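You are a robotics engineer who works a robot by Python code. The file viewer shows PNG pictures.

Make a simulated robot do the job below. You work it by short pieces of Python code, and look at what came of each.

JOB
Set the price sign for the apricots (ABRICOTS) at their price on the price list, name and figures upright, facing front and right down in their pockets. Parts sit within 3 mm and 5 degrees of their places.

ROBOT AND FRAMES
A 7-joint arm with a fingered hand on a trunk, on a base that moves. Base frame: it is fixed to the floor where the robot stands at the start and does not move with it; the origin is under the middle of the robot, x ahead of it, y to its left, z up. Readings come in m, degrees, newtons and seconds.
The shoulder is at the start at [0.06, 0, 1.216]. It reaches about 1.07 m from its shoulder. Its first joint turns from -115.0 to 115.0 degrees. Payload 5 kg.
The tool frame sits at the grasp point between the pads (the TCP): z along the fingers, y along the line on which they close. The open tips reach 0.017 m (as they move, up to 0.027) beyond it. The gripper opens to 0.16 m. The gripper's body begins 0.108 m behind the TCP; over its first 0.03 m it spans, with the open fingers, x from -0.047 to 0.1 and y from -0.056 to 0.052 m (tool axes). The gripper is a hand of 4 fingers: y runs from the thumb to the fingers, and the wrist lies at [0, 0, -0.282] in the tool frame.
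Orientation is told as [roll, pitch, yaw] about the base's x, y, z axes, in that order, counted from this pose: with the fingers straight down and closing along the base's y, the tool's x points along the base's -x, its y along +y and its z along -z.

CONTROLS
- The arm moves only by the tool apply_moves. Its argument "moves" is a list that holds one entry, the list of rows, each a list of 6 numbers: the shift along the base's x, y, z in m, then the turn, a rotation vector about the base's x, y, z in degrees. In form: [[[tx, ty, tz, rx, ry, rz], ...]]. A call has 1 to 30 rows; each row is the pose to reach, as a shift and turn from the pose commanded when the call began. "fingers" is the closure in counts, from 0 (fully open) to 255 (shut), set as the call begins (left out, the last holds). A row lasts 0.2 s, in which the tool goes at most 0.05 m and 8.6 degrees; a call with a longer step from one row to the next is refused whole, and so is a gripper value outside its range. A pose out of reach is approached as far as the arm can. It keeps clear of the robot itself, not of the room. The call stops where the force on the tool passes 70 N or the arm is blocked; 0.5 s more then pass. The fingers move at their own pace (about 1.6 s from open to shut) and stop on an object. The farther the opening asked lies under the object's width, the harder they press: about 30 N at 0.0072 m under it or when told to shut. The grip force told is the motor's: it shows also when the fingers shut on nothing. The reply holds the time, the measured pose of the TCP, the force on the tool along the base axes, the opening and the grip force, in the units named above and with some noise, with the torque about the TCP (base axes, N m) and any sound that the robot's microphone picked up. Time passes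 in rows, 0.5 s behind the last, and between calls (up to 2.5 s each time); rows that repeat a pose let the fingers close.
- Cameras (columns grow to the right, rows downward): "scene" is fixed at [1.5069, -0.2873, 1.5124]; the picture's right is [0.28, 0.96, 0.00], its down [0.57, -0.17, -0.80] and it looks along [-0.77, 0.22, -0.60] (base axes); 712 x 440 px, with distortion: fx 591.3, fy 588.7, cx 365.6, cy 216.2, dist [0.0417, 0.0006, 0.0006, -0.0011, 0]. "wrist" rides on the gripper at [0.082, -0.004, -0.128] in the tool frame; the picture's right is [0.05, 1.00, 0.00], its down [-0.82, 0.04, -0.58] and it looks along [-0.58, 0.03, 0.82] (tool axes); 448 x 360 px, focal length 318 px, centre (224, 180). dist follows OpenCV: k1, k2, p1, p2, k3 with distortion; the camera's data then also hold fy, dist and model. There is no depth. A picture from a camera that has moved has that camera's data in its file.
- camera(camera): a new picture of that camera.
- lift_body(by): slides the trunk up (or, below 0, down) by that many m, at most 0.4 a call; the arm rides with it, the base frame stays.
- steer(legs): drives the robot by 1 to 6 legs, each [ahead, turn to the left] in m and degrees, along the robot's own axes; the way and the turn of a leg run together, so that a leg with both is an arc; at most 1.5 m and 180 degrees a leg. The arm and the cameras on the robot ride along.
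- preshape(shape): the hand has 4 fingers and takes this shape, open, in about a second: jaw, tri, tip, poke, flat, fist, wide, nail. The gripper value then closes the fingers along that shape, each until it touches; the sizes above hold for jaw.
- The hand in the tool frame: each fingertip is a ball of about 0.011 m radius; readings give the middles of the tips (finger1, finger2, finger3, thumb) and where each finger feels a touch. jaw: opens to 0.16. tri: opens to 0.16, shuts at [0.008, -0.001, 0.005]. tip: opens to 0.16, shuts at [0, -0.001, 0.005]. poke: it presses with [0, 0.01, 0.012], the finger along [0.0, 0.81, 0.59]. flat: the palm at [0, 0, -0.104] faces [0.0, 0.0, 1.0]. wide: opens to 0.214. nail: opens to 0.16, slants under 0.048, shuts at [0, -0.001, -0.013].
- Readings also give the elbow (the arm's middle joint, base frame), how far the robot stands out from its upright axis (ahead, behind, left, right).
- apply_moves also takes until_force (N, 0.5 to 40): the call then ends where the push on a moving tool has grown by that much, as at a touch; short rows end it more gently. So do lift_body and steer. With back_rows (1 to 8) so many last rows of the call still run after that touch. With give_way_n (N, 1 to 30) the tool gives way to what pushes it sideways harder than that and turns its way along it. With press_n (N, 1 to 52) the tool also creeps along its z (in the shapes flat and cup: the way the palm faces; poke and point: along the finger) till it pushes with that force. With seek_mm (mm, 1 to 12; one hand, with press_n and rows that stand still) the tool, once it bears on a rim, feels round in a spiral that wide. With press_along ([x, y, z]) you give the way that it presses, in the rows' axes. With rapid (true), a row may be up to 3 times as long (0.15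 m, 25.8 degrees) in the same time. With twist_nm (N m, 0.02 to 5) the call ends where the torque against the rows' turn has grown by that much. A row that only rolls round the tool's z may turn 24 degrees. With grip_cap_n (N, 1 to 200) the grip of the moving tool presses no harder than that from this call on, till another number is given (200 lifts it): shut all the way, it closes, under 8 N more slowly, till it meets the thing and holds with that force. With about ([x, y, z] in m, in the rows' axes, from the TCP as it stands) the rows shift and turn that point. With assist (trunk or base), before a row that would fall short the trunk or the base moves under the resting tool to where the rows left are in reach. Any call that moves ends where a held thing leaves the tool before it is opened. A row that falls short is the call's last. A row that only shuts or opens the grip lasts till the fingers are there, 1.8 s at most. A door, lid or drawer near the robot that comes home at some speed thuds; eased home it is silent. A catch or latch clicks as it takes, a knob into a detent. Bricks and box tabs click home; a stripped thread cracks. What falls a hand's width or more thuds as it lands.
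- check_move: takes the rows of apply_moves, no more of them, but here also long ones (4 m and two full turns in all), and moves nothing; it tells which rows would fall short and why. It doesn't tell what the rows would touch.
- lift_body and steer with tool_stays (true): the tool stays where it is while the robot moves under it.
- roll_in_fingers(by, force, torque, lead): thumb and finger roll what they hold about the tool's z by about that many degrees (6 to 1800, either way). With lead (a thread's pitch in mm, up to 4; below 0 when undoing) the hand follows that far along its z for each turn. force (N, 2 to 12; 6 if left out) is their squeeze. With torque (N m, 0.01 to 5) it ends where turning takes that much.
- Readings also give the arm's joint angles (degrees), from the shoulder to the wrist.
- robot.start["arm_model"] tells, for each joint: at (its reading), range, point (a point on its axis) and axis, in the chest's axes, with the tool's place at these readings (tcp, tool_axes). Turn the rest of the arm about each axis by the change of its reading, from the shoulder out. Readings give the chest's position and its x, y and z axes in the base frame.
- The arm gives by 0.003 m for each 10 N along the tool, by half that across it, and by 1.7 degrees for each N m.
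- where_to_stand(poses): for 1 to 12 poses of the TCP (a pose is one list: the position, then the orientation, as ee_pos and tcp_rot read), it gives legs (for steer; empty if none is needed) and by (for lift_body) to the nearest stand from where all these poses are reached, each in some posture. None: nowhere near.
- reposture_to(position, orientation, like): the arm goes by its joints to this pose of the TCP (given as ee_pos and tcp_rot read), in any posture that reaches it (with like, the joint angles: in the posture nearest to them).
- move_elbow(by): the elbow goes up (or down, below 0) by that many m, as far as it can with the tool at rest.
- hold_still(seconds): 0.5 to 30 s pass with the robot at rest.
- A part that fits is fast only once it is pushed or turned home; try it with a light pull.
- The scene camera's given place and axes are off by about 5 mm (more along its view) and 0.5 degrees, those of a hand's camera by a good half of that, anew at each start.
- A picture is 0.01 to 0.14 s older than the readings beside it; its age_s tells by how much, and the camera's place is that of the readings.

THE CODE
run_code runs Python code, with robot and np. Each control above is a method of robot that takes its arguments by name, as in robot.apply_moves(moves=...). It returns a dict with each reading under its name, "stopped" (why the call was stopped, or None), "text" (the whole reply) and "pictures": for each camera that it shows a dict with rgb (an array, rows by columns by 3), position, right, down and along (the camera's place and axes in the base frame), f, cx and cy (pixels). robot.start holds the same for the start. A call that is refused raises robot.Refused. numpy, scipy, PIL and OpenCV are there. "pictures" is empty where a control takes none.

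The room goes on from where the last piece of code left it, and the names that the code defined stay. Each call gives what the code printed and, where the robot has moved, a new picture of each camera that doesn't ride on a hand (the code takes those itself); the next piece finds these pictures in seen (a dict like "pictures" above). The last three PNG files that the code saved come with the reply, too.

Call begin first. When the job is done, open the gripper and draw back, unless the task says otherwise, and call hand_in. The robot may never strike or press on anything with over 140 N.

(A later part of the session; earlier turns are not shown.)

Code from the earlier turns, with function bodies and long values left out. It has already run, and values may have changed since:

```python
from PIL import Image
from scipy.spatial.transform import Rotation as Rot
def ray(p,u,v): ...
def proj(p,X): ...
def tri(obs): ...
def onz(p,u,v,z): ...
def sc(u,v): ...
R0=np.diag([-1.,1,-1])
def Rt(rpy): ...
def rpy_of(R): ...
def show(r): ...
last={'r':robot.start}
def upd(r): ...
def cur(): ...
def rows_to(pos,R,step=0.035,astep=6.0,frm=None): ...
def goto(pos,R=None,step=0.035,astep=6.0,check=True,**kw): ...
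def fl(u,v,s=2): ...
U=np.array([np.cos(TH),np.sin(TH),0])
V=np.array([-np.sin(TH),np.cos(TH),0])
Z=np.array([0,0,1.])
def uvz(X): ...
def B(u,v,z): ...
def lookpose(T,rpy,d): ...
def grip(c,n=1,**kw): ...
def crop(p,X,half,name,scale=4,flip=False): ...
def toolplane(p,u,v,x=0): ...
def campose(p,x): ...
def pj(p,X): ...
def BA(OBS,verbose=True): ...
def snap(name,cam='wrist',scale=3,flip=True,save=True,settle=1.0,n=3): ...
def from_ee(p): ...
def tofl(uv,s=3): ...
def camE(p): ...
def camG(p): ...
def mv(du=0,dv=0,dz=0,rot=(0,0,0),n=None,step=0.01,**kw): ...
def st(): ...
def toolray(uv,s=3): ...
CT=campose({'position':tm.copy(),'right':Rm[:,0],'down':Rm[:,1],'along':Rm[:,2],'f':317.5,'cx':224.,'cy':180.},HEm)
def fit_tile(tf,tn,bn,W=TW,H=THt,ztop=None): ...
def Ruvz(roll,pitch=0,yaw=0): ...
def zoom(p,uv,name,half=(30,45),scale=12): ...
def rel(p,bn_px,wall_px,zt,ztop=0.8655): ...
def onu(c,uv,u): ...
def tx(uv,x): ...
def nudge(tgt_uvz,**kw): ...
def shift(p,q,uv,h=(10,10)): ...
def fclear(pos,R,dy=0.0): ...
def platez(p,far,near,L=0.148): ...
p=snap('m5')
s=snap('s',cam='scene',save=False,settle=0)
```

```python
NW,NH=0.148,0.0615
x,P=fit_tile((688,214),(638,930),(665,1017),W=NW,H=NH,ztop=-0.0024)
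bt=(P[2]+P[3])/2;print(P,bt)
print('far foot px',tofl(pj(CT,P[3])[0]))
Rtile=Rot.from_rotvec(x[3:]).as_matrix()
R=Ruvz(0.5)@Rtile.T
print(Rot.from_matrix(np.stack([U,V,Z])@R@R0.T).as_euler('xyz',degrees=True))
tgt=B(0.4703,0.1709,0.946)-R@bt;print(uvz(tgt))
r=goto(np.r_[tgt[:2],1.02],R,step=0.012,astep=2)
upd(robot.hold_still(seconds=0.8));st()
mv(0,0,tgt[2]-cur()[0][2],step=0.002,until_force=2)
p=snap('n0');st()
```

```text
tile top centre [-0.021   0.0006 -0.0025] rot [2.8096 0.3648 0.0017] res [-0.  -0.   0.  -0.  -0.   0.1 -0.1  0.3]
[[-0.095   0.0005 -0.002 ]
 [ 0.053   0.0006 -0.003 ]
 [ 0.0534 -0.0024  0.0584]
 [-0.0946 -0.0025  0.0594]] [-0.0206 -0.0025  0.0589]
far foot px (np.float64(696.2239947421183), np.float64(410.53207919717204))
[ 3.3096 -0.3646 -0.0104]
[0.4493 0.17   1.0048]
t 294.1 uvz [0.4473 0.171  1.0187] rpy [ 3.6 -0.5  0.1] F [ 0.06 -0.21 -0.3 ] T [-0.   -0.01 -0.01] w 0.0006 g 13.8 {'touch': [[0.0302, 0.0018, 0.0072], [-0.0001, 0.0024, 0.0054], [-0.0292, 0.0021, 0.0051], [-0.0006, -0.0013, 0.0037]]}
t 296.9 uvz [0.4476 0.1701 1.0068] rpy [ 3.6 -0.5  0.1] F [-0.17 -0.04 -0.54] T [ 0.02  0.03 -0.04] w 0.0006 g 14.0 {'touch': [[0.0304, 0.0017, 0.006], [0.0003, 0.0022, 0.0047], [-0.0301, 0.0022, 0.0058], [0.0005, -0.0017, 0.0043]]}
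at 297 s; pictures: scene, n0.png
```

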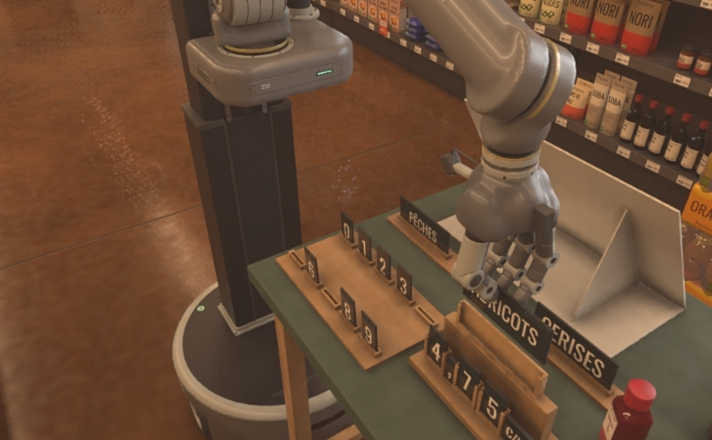

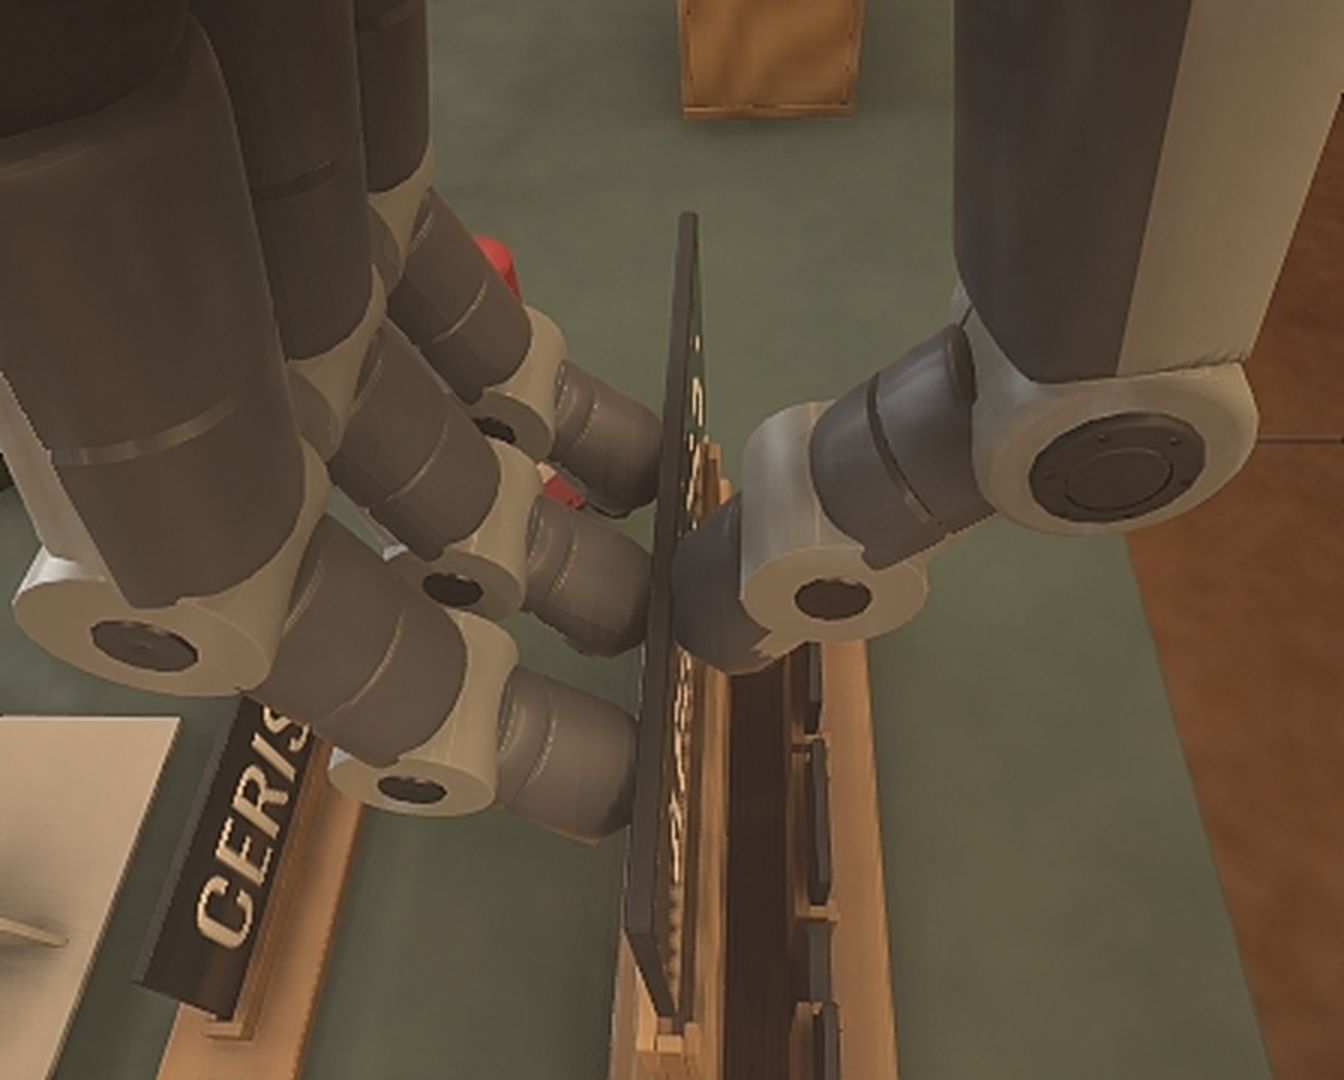

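```python
def ends(p):
    global zn,zf
    zn=zoom(p,(665,990),'t',half=(24,29),scale=14);a=np.asarray(Image.open('t.png'))
    zf=zoom(p,(698,440),'t',half=(24,29),scale=14);b=np.asarray(Image.open('t.png'))
    Image.fromarray(np.hstack([a,b])).save('z.png')
    import os;os.remove('t.png')
ends(p)
```

```text
at 297 s; pictures: z.png
```

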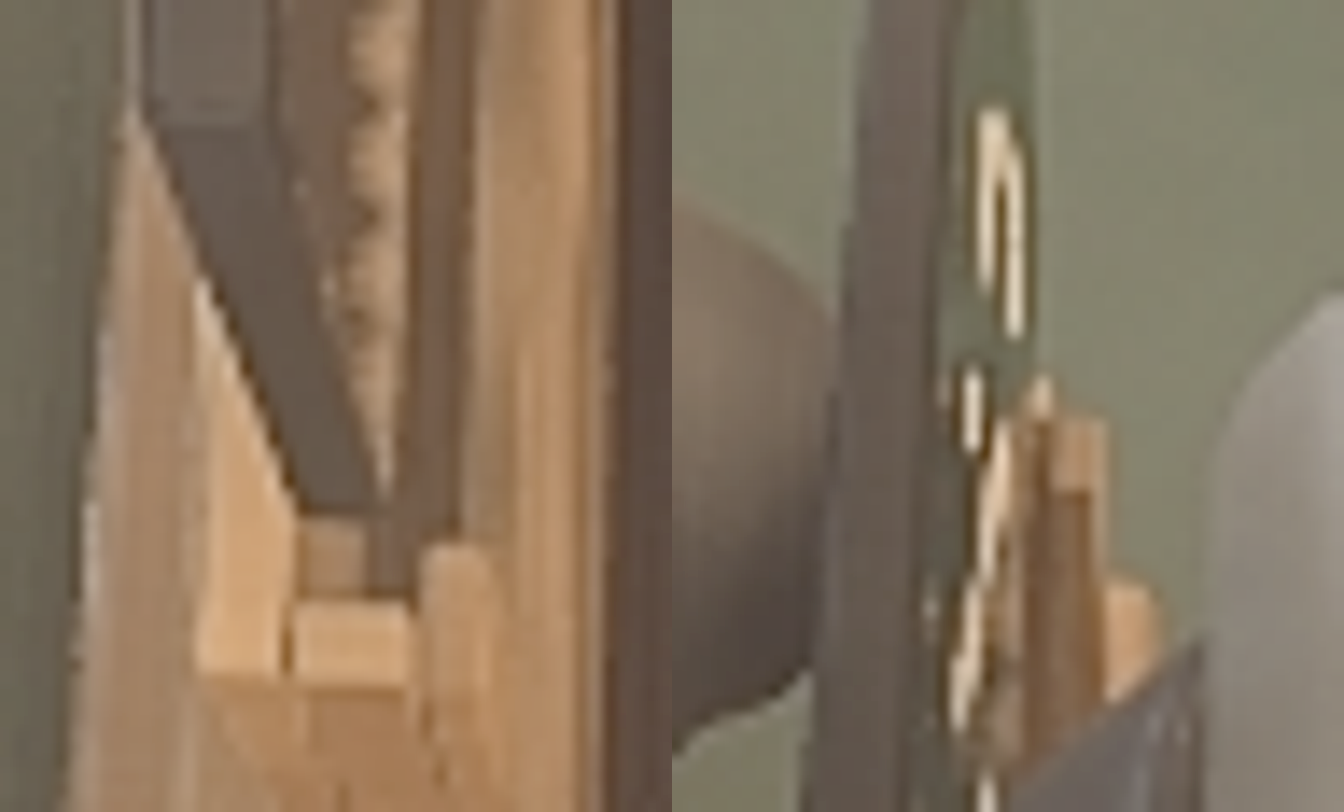

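```python
ZN=0.9323
Xb,Xw=rel(p,zn(345,517),zn(357,602),P[2][2],ZN)
c=camE(p)
print('near wall front corner',uvz(onz(c,*fl(*zn(413,602),3),ZN)),'back',uvz(onz(c,*fl(*zn(295,602),3),ZN)),'lip inner',uvz(onz(c,*fl(*zn(422,560),3),ZN-0.003)))
print('far wall front corner',uvz(onz(c,*fl(*zf(383,412),3),ZN)),'lip inner',uvz(onz(c,*fl(*zf(385,490),3),ZN-0.003)))
print('foot near/far',uvz(p['ee']+p['R']@P[2]),uvz(p['ee']+p['R']@P[3]))
```

```text
foot corner [0.3948 0.1708 0.9478] wall inner edge centre [0.3942 0.1713 0.9323] diff mm [ 0.6 -0.5 15.5]
near wall front corner [0.3943 0.169  0.9323] back [0.3941 0.1738 0.9323] lip inner [0.3964 0.1689 0.9293]
far wall front corner [0.5456 0.1687 0.9323] lip inner [0.542  0.1686 0.9293]
foot near/far [0.3947 0.1712 0.9479] [0.5427 0.1715 0.9482]
at 297 s; pictures: none, as the robot has not moved
```

```python
mv(0.0006,0.0002,-0.0115,step=0.001,until_force=1.5)
p=snap('n1',save=False);st();ends(p)
```

```text
t 300.5 uvz [0.4468 0.1716 0.9943] rpy [ 3.6 -0.5  0.1] F [-0.09  0.17 -0.32] T [0.01 0.02 0.01] w 0.0006 g 14.3 {'touch': [[0.0299, 0.0016, 0.0066], [0.0003, 0.0019, 0.0048], [-0.0299, 0.0029, 0.0054], [0.0007, -0.0018, 0.0043]]}
at 301 s; pictures: scene, z.png
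```

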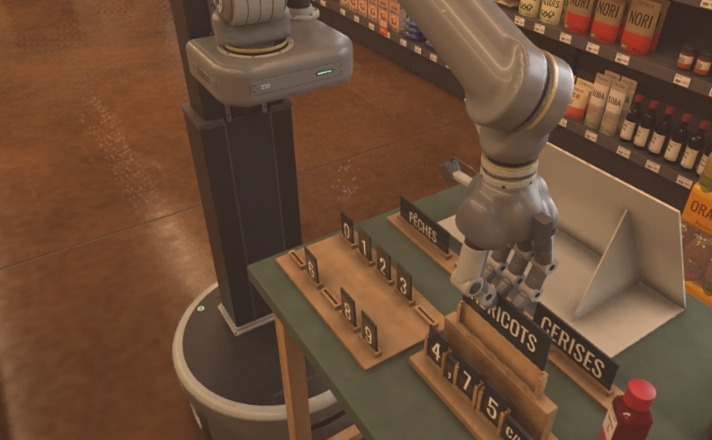

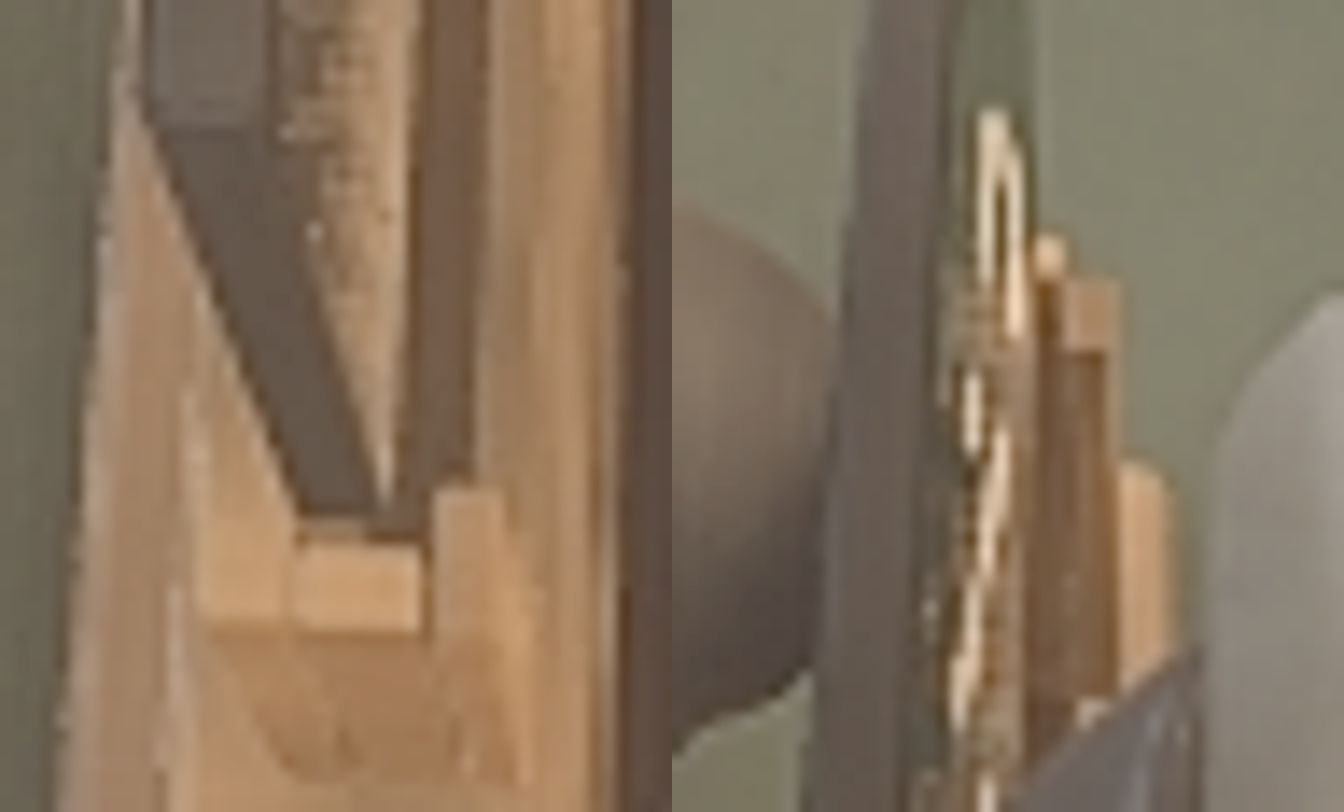

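```python
Xb,Xw=rel(p,zn(345,517),zn(362,545),P[2][2],ZN)
mv(0.0006,-0.0004,-0.001,n=3)
mv(0,0,-0.0055,step=0.0005,until_force=1.5);st()
p=snap('n2',save=False);st();ends(p)
s=snap('s',cam='scene',save=False,settle=0);crop(s,B(0.47,0.17,0.945),(60,60),'sc',8);
```

```text
foot corner [0.394  0.1722 0.9353] wall inner edge centre [0.3936 0.1718 0.9323] diff mm [0.5 0.5 3. ]
STOPPED stopped in row 10: the force on the tool changed by as much as was asked; the commanded pose now lies on the row's line, as far along as the tool got
t 303.9 uvz [0.45   0.1711 0.9882] rpy [ 3.6 -0.5  0.1] F [-0.54 -0.05  0.2 ] T [ 0.02 -0.02  0.03] w 0.0006 g 13.7 {'touch': [[0.0295, 0.0016, 0.0063], [0.0, 0.002, 0.0053], [-0.0302, 0.0022, 0.0058], [-0.0006, -0.0014, 0.0044]]}
t 304.9 uvz [0.4502 0.1713 0.9883] rpy [ 3.6 -0.5  0.1] F [-1.66  0.04  0.84] T [-0.01 -0.03 -0.01] w 0.0006 g 14.5 {'touch': [[0.0305, 0.0019, 0.0059], [0.0, 0.0019, 0.0035], [-0.0288, 0.0019, 0.005], [0.0, -0.0023, 0.0035]]}
at 305 s; pictures: scene, z.png, sc.png
```

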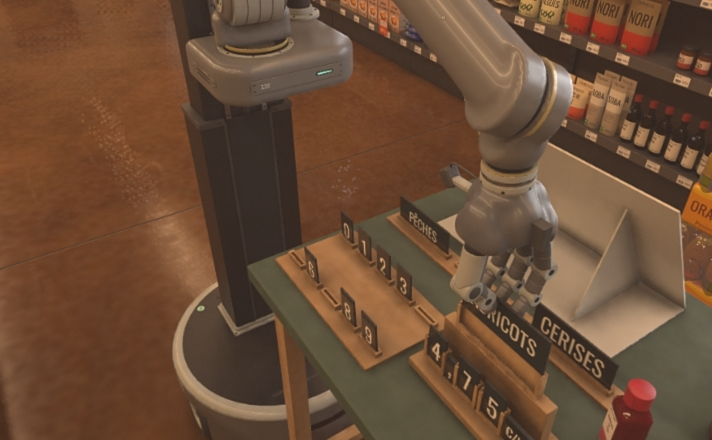

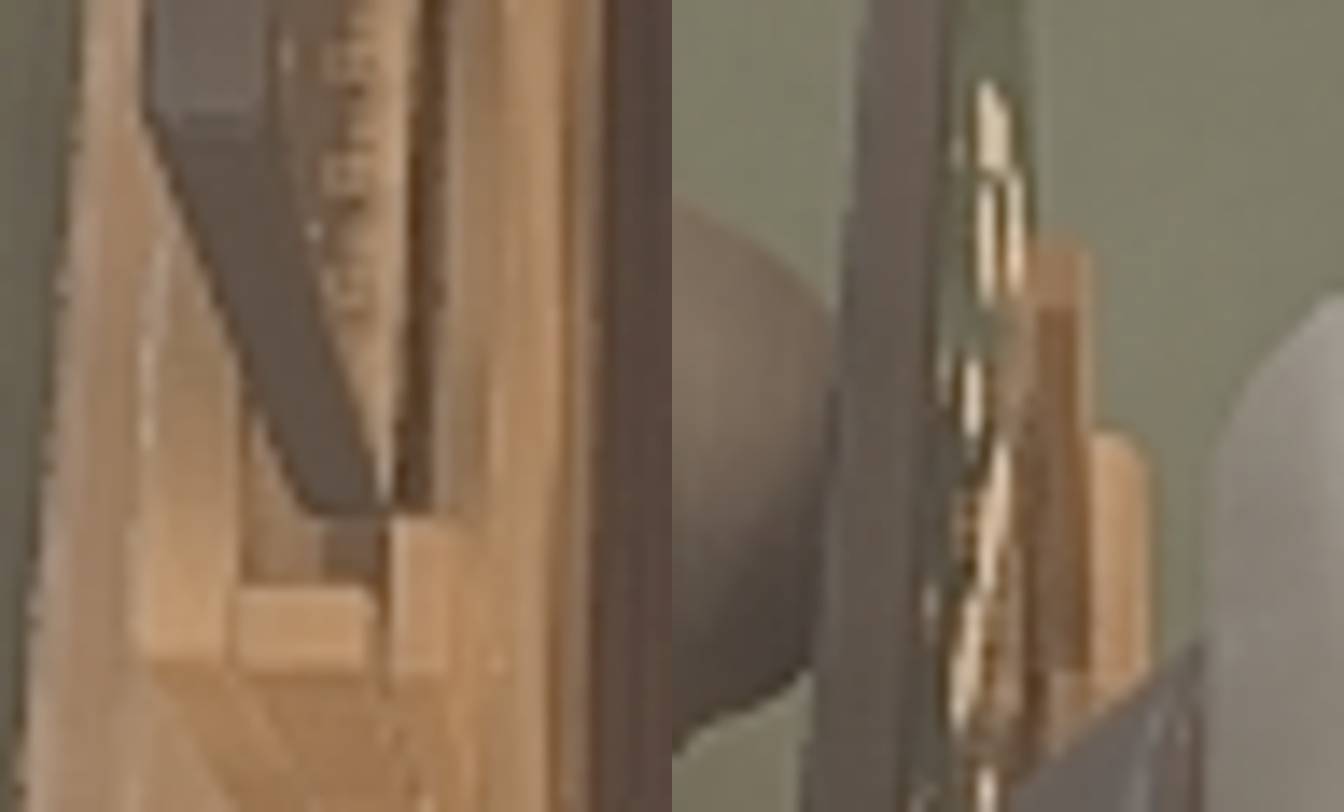

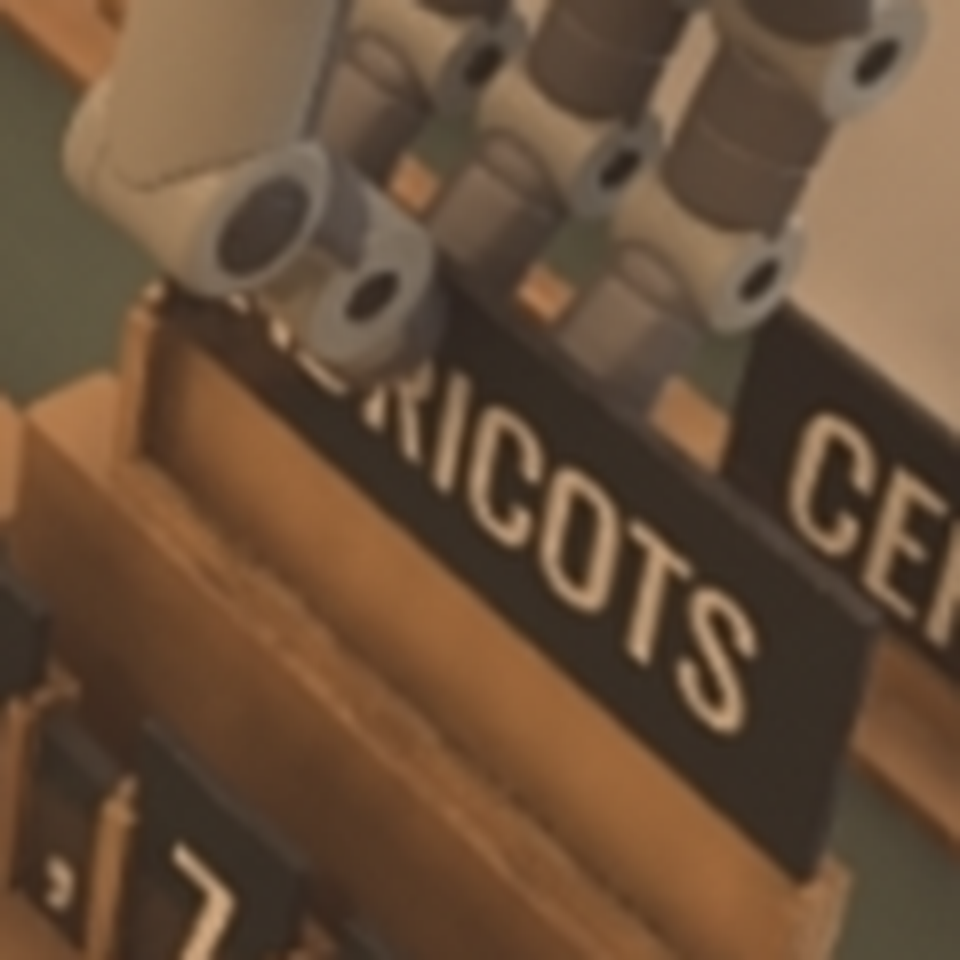

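```python
mv(-0.0010,0.0002,0.0003,n=4)
p=snap('n3',save=False);st();ends(p)
s=snap('s',cam='scene',save=False,settle=0);crop(s,B(0.47,0.17,0.945),(60,60),'sc',8);
```

```text
t 306.8 uvz [0.4484 0.1713 0.9899] rpy [ 3.6 -0.5  0.1] F [-0.16  0.04 -0.72] T [-0.01  0.04  0.01] w 0.0006 g 14.5 {'touch': [[0.0309, 0.0014, 0.0064], [-0.0003, 0.0015, 0.0049], [-0.03, 0.0025, 0.0041], [-0.0008, -0.0024, 0.0046]]}
at 307 s; pictures: scene, z.png, sc.png
```

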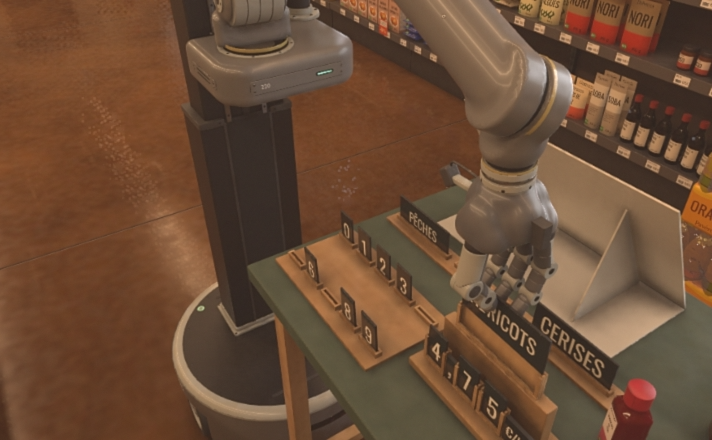

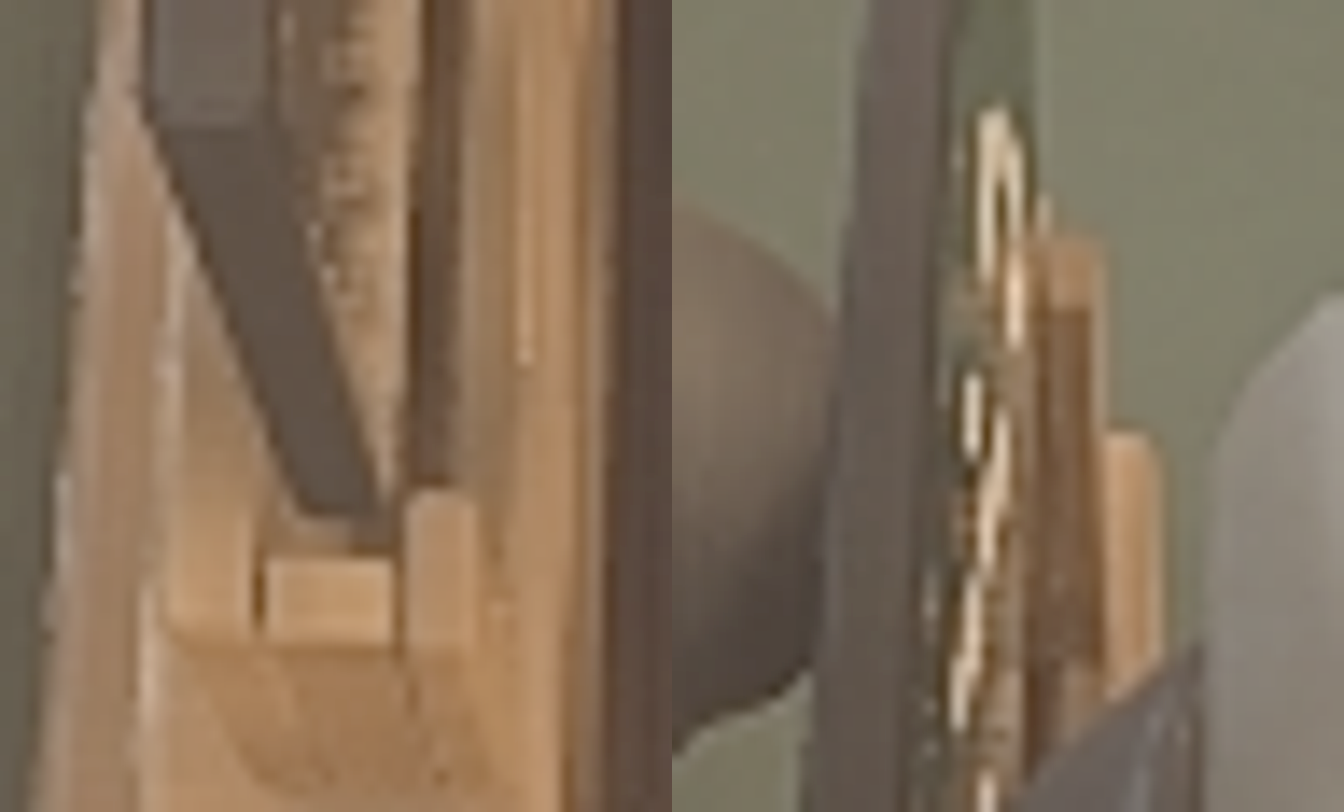

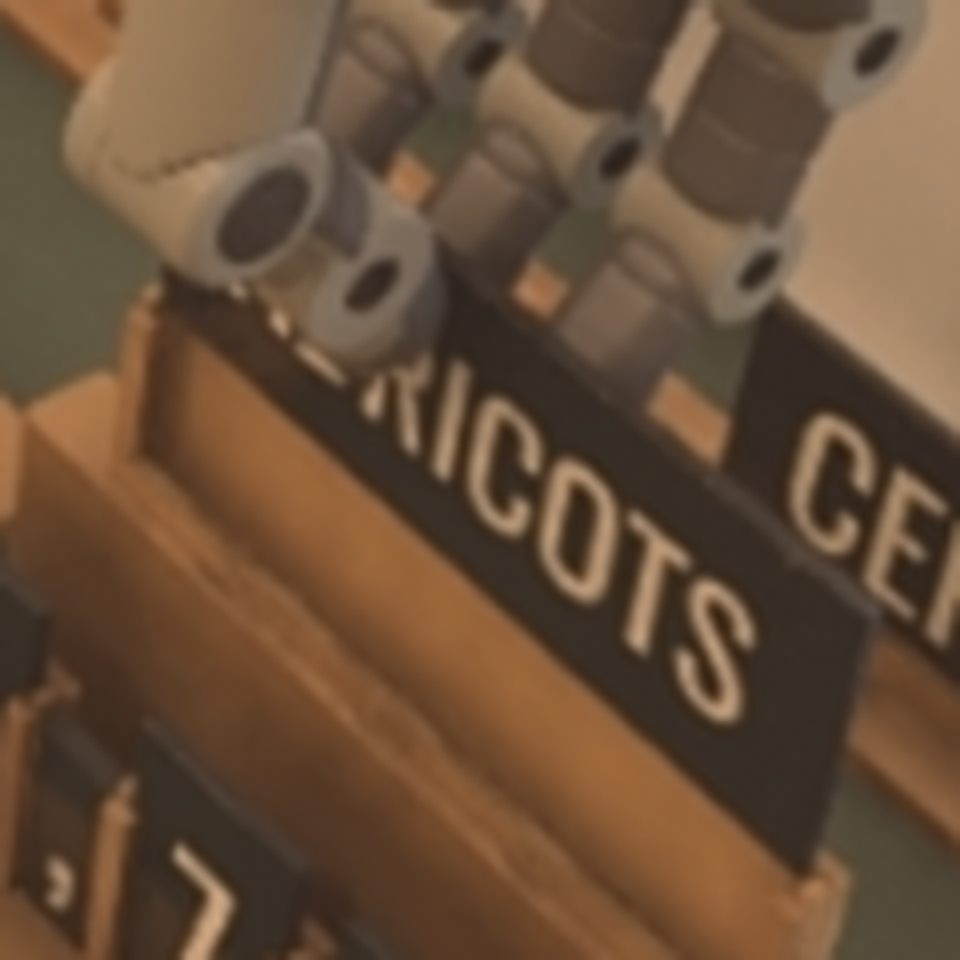

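```python
mv(-0.0005,0,-0.010,step=0.0005,until_force=2);st()
p=snap('n4',save=False);st();ends(p)
s=snap('s',cam='scene',save=False,settle=0);crop(s,B(0.47,0.17,0.945),(60,60),'sc',8);
```

```text
t 311.3 uvz [0.4485 0.1718 0.979 ] rpy [ 3.6 -0.5  0.1] F [ 0.85  0.06 -0.2 ] T [0.   0.01 0.  ] w 0.0006 g 13.8 {'touch': [[0.0299, 0.0023, 0.006], [-0.0001, 0.0021, 0.0053], [-0.0306, 0.0025, 0.0046], [-0.0002, -0.0013, 0.0044]]}
t 312.3 uvz [0.4485 0.1718 0.9791] rpy [ 3.6 -0.5  0.1] F [ 0.26  0.03 -0.09] T [ 0.02  0.04 -0.03] w 0.0006 g 13.0 {'touch': [[0.0303, 0.0021, 0.0066], [-0.0005, 0.0015, 0.0053], [-0.0303, 0.0023, 0.0048], [-0.0002, -0.0026, 0.0042]]}
at 312 s; pictures: scene, z.png, sc.png
```

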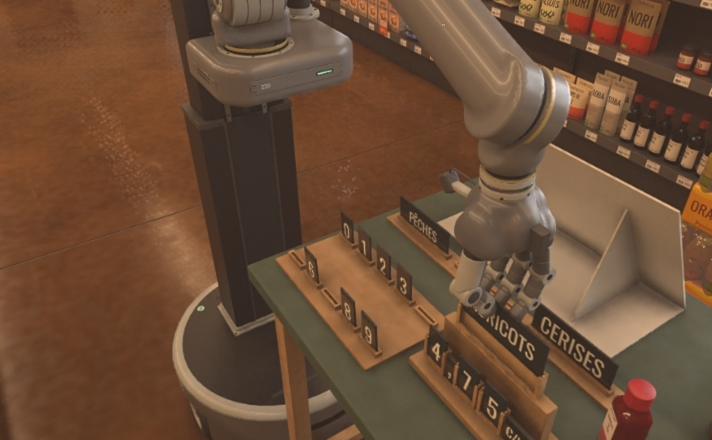

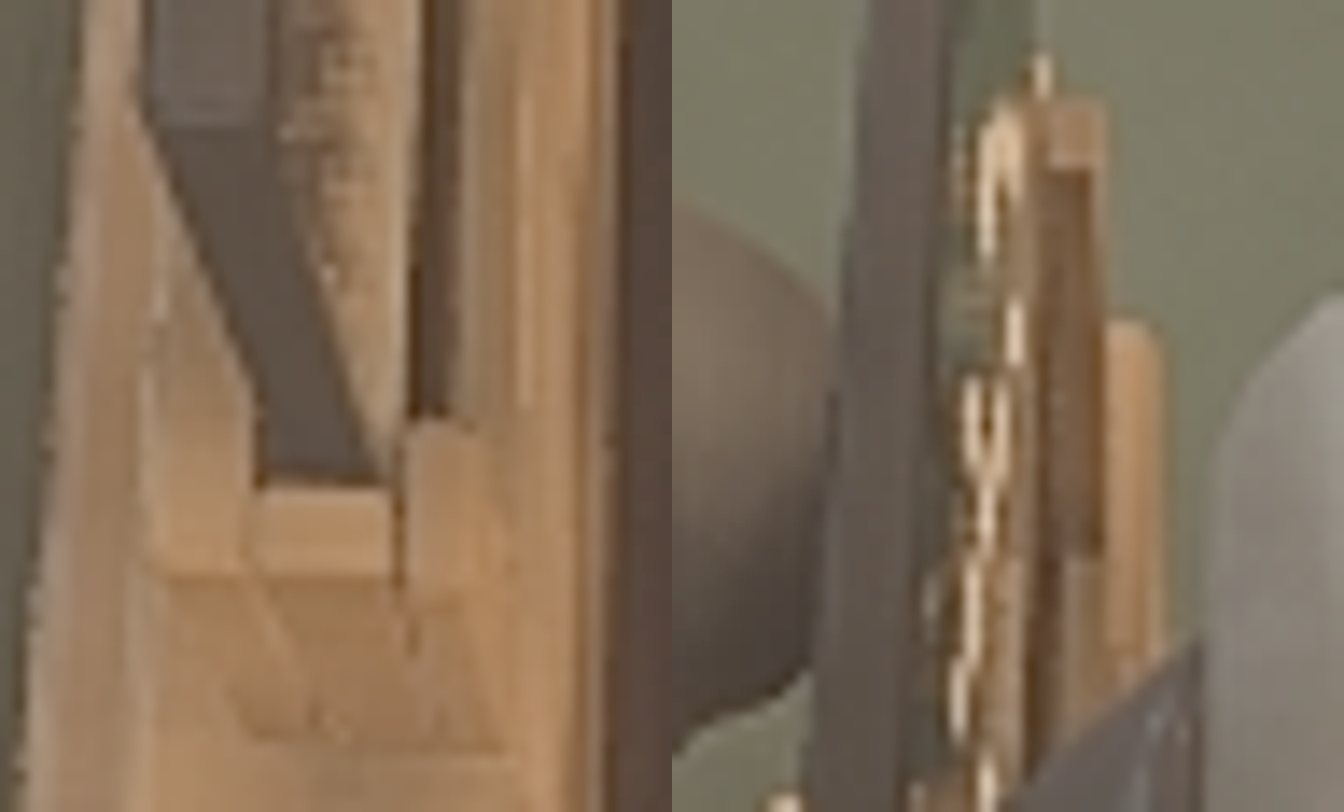

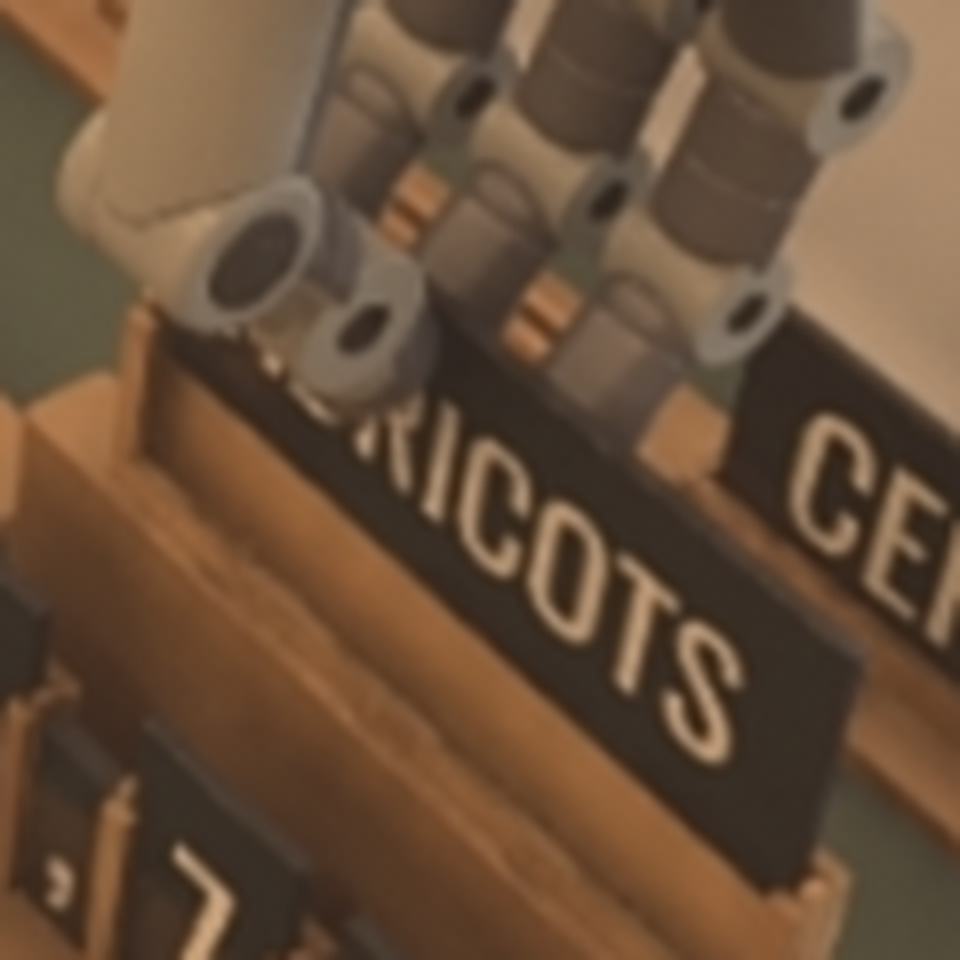

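```python
mv(0,0,-0.02,step=0.0008,until_force=2.5);st()
if not last['r']['stopped']:
    mv(0,0,-0.012,step=0.0005,until_force=2.5);st()
p=snap('n5');st()
s=snap('s',cam='scene',save=False,settle=0);crop(s,B(0.47,0.17,0.925),(60,60),'sc',8);
```

```text
STOPPED stopped in row 25: the force on the tool changed by as much as was asked; the commanded pose now lies on the row's line, as far along as the tool got
t 318.1 uvz [0.4471 0.1704 0.9602] rpy [ 3.6 -0.5  0. ] F [ 0.91  0.25 -0.5 ] T [ 0.   -0.06  0.  ] w 0.0007 g 13.6 {'touch': [[0.0291, 0.002, 0.0065], [0.0, 0.0019, 0.0056], [-0.03, 0.0019, 0.0053], [0.0004, -0.0017, 0.0044]]}
t 319.1 uvz [0.4472 0.1705 0.9605] rpy [ 3.6 -0.5  0. ] F [ 0.39  0.23 -0.45] T [-0.02 -0.01  0.  ] w 0.0007 g 13.8 {'touch': [[0.0303, 0.0025, 0.0061], [0.0002, 0.002, 0.0056], [-0.0299, 0.0019, 0.006], [0.0002, -0.0017, 0.0036]]}
at 319 s; pictures: scene, n5.png, sc.png
```

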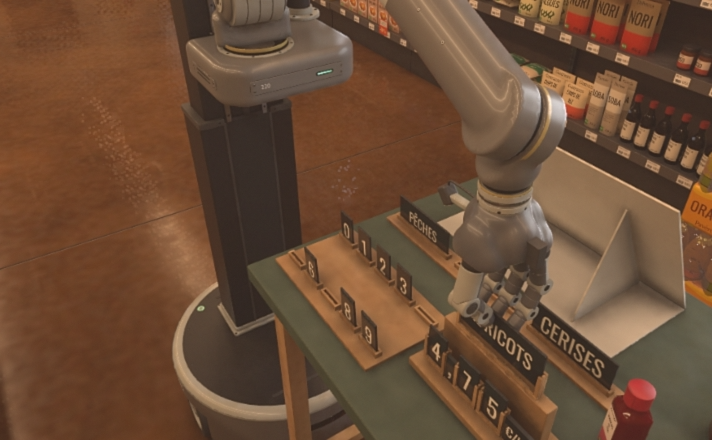

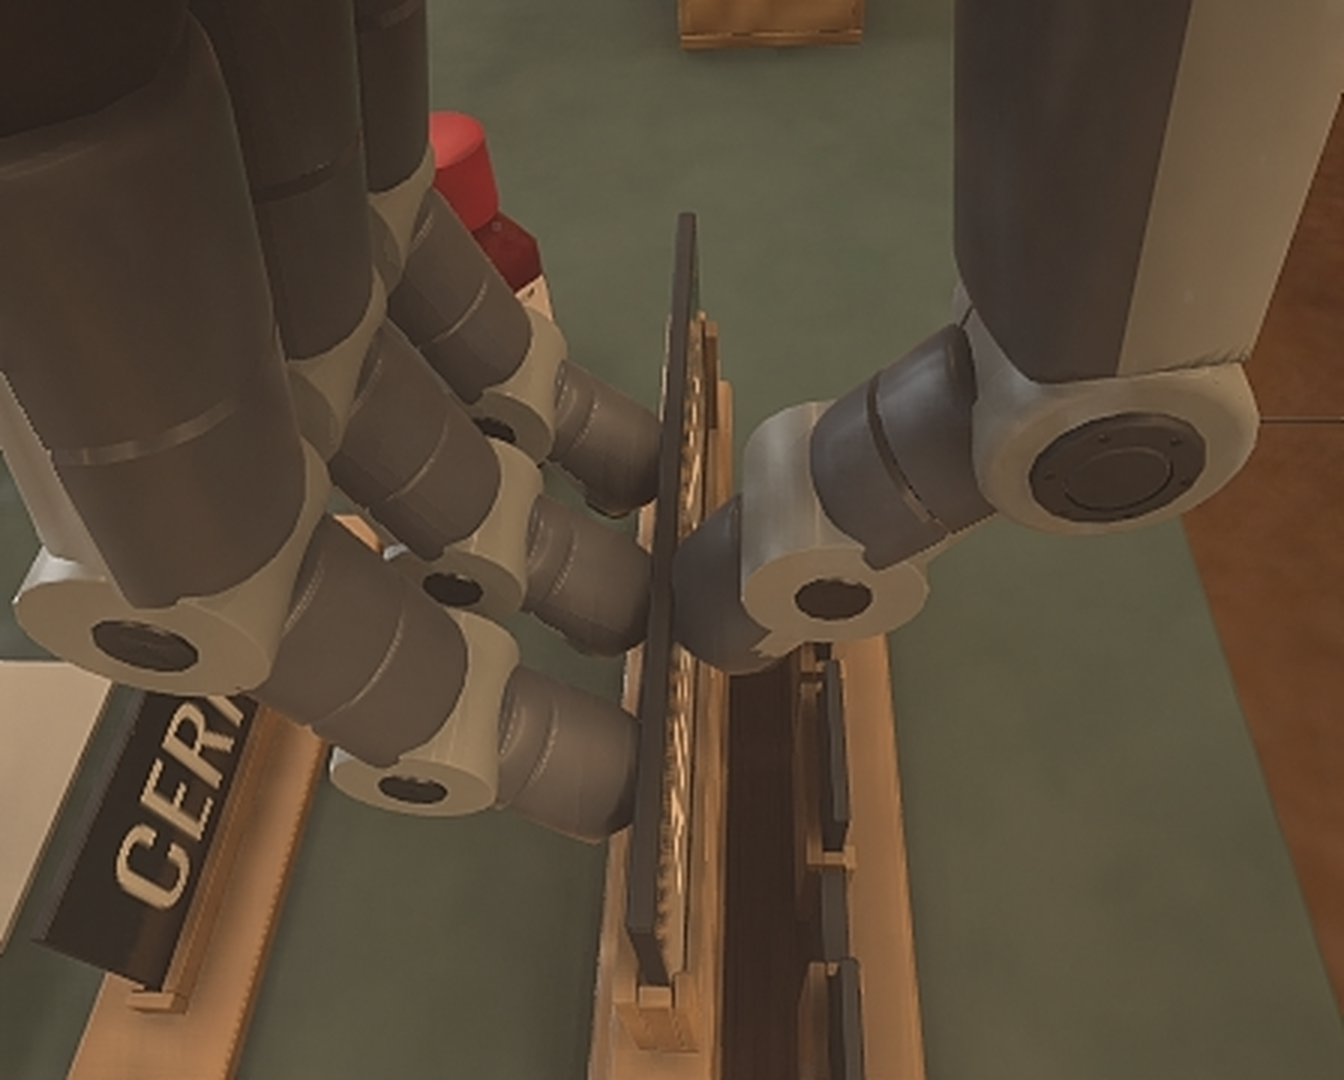

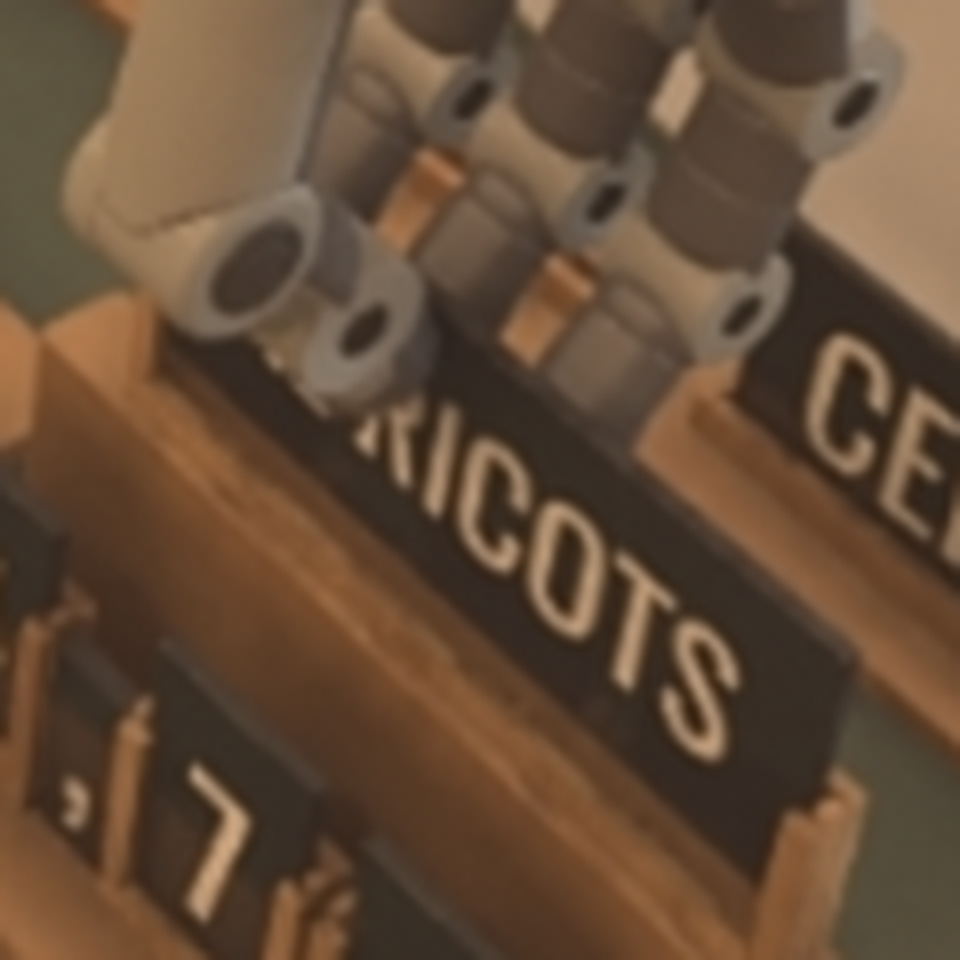

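```python
mv(0.0005,0.0002,-0.013,step=0.0005,until_force=3);st()
p=snap('n6');st()
s=snap('s',cam='scene',save=False,settle=0);crop(s,B(0.47,0.17,0.925),(60,60),'sc',8);
```

```text
STOPPED stopped in row 27: the force on the tool changed by as much as was asked; the commanded pose now lies on the row's line, as far along as the tool got
t 325.2 uvz [0.4476 0.1716 0.9486] rpy [ 3.6 -0.5  0. ] F [-0.69 -0.21  0.8 ] T [-0.01 -0.03  0.02] w 0.0008 g 13.6 {'touch': [[0.0297, 0.0019, 0.0053], [-0.0003, 0.0026, 0.0048], [-0.0302, 0.0021, 0.0064], [-0.0004, -0.0012, 0.0038]]}
t 326.2 uvz [0.4477 0.1716 0.9487] rpy [ 3.6 -0.5  0. ] F [-0.2  -0.02  0.7 ] T [-0.02  0.02 -0.03] w 0.0008 g 14.3 {'touch': [[0.0299, 0.0025, 0.0052], [-0.0002, 0.0017, 0.0048], [-0.0304, 0.0025, 0.0061], [-0.0003, -0.002, 0.004]]}
at 326 s; pictures: scene, n6.png, sc.png
```

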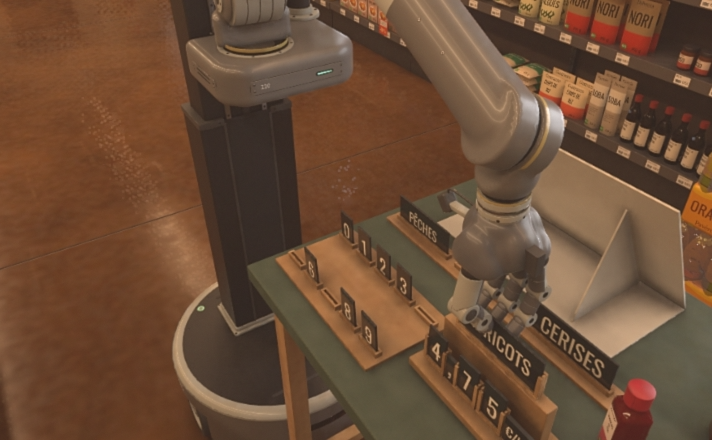

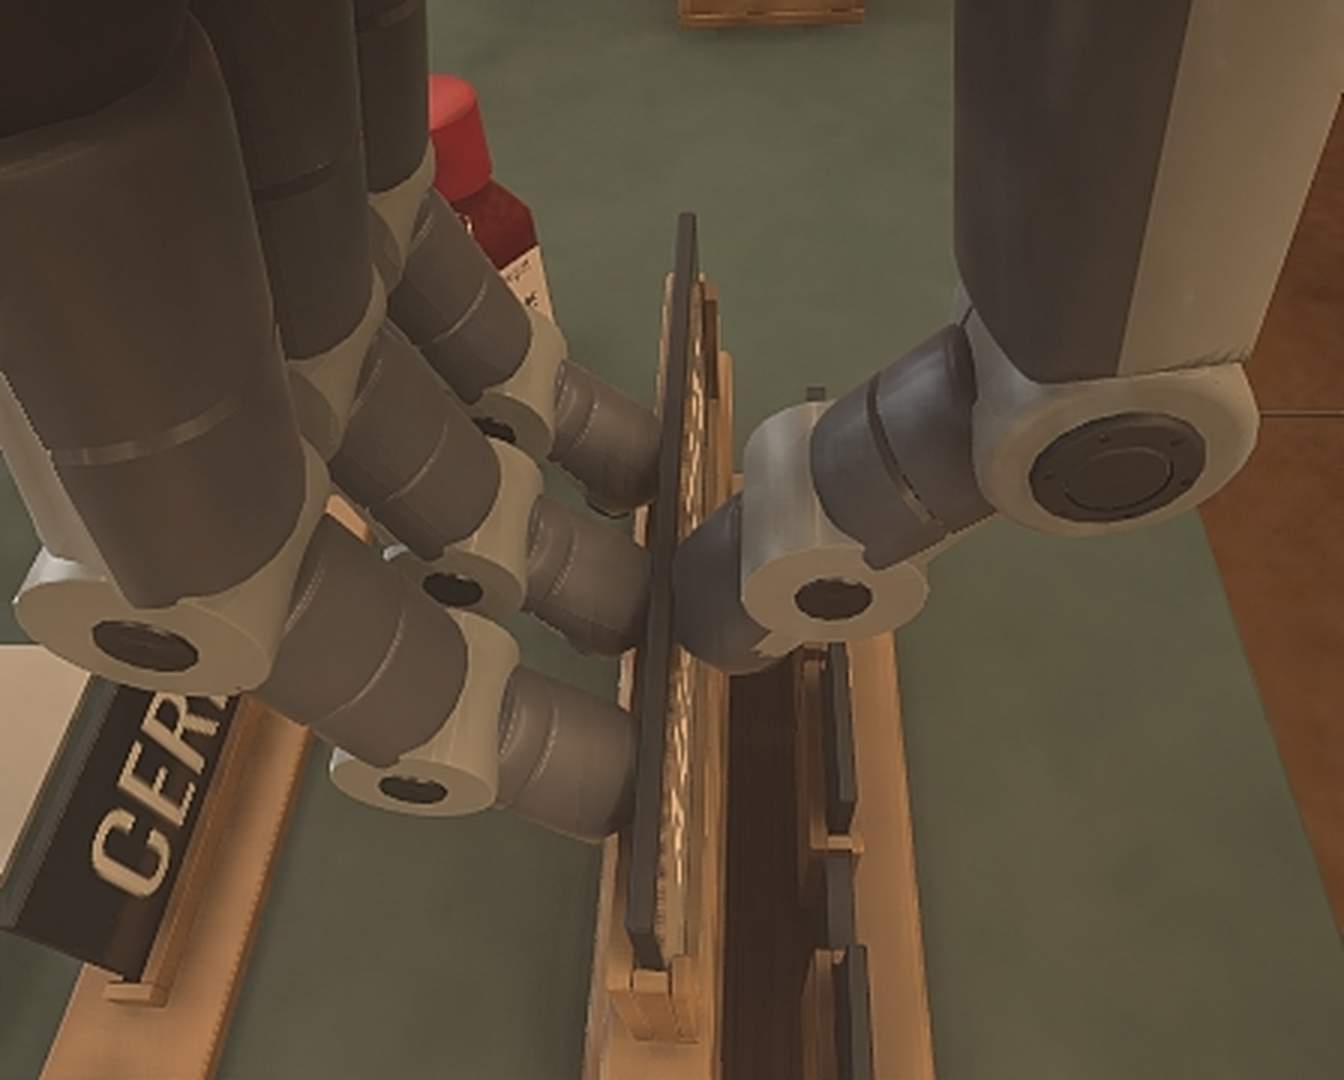

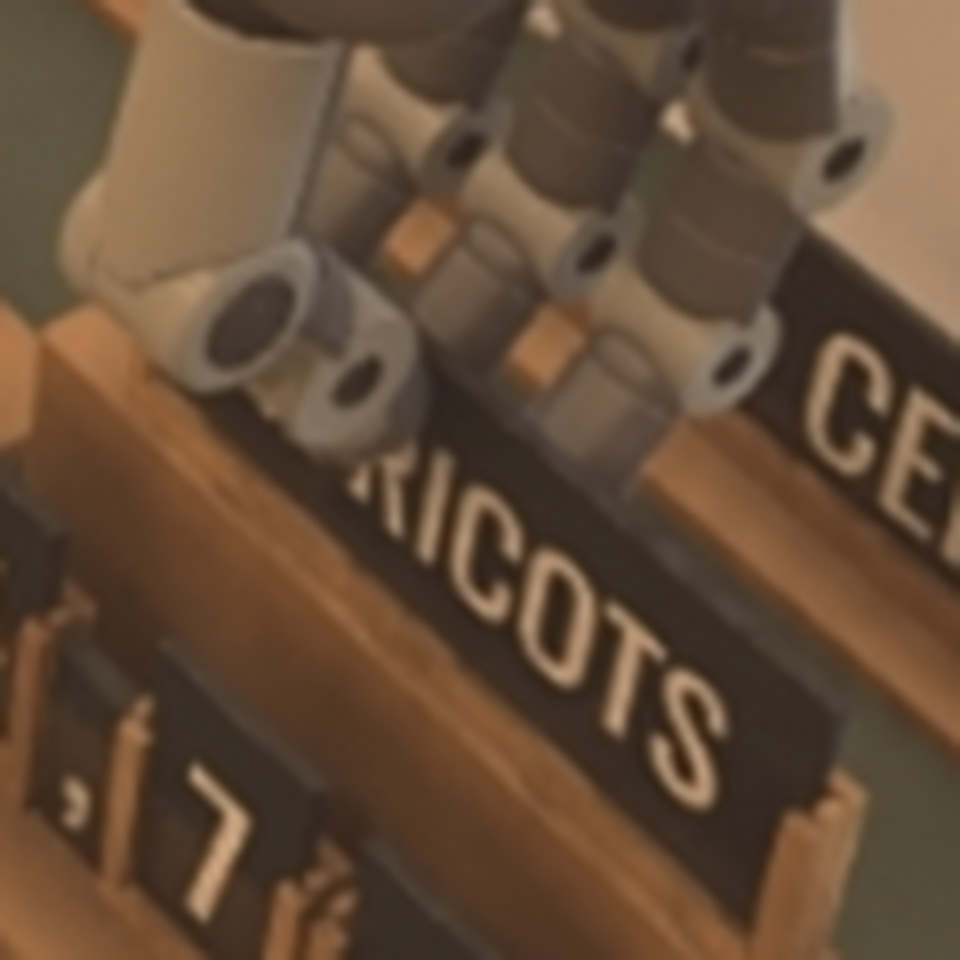

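```python
mv(0,0,-0.0015,step=0.0003,until_force=2.5);upd(robot.hold_still(seconds=0.8));st()
r=grip(222,5);st()
mv(0,0,0.05,step=0.005);st()
r=grip(0,2,grip_cap_n=200)
r=goto(B(0.40,0.145,1.02),Ruvz(0,10),step=0.012,astep=3)
p=snap('o0');st()
r=goto(B(0.41,0.03,1.02),Ruvz(32,5,10),step=0.015,astep=3)
p=snap('o1');st()
r=goto(B(0.40,-0.02,0.99),Ruvz(25,-10,35),step=0.015,astep=3)
if r: p=snap('o2');st()
```

```text
STOPPED stopped in row 6: the force on the tool changed by as much as was asked; the commanded pose now lies on the row's line, as far along as the tool got
t 328.8 uvz [0.4477 0.1716 0.9486] rpy [ 3.6 -0.5  0. ] F [-0.22 -0.31  1.02] T [-0.02 -0.02  0.02] w 0.0008 g 14.2 {'touch': [[0.03, 0.002, 0.0052], [-0.0003, 0.0021, 0.0052], [-0.0299, 0.0018, 0.0055], [-0.0002, -0.002, 0.0044]]}
t 330.7 uvz [0.4478 0.1717 0.9483] rpy [ 3.6 -0.5  0.1] F [ 0.16 -0.17  0.44] T [-0.02 -0.01  0.01] w 0.0208 g 0.1 {}
t 333.2 uvz [0.4505 0.1718 0.9984] rpy [ 3.6 -0.5  0.1] F [-0.54 -0.78 -0.6 ] T [-0.   -0.01  0.  ] w 0.0208 g 0.0 {}
t 337.5 uvz [0.3967 0.1443 1.0211] rpy [ 0.2  9.8 -0.3] F [-0.22 -0.14 -0.24] T [ 0.01 -0.01 -0.03] w 0.1599 g 0.0 {}
t 341.2 uvz [0.4101 0.03   1.0203] rpy [31.7  5.3 10.2] F [-0.07  0.03 -0.34] T [-0.04 -0.02  0.  ] w 0.1599 g 0.1 {}
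t 344.6 uvz [ 0.3997 -0.0198  0.9888] rpy [ 25.  -10.4  35. ] F [0.22 0.29 0.06] T [ 0.    0.   -0.01] w 0.1599 g 0.0 {}
at 345 s; pictures: scene, o0.png, o1.png, o2.png
```

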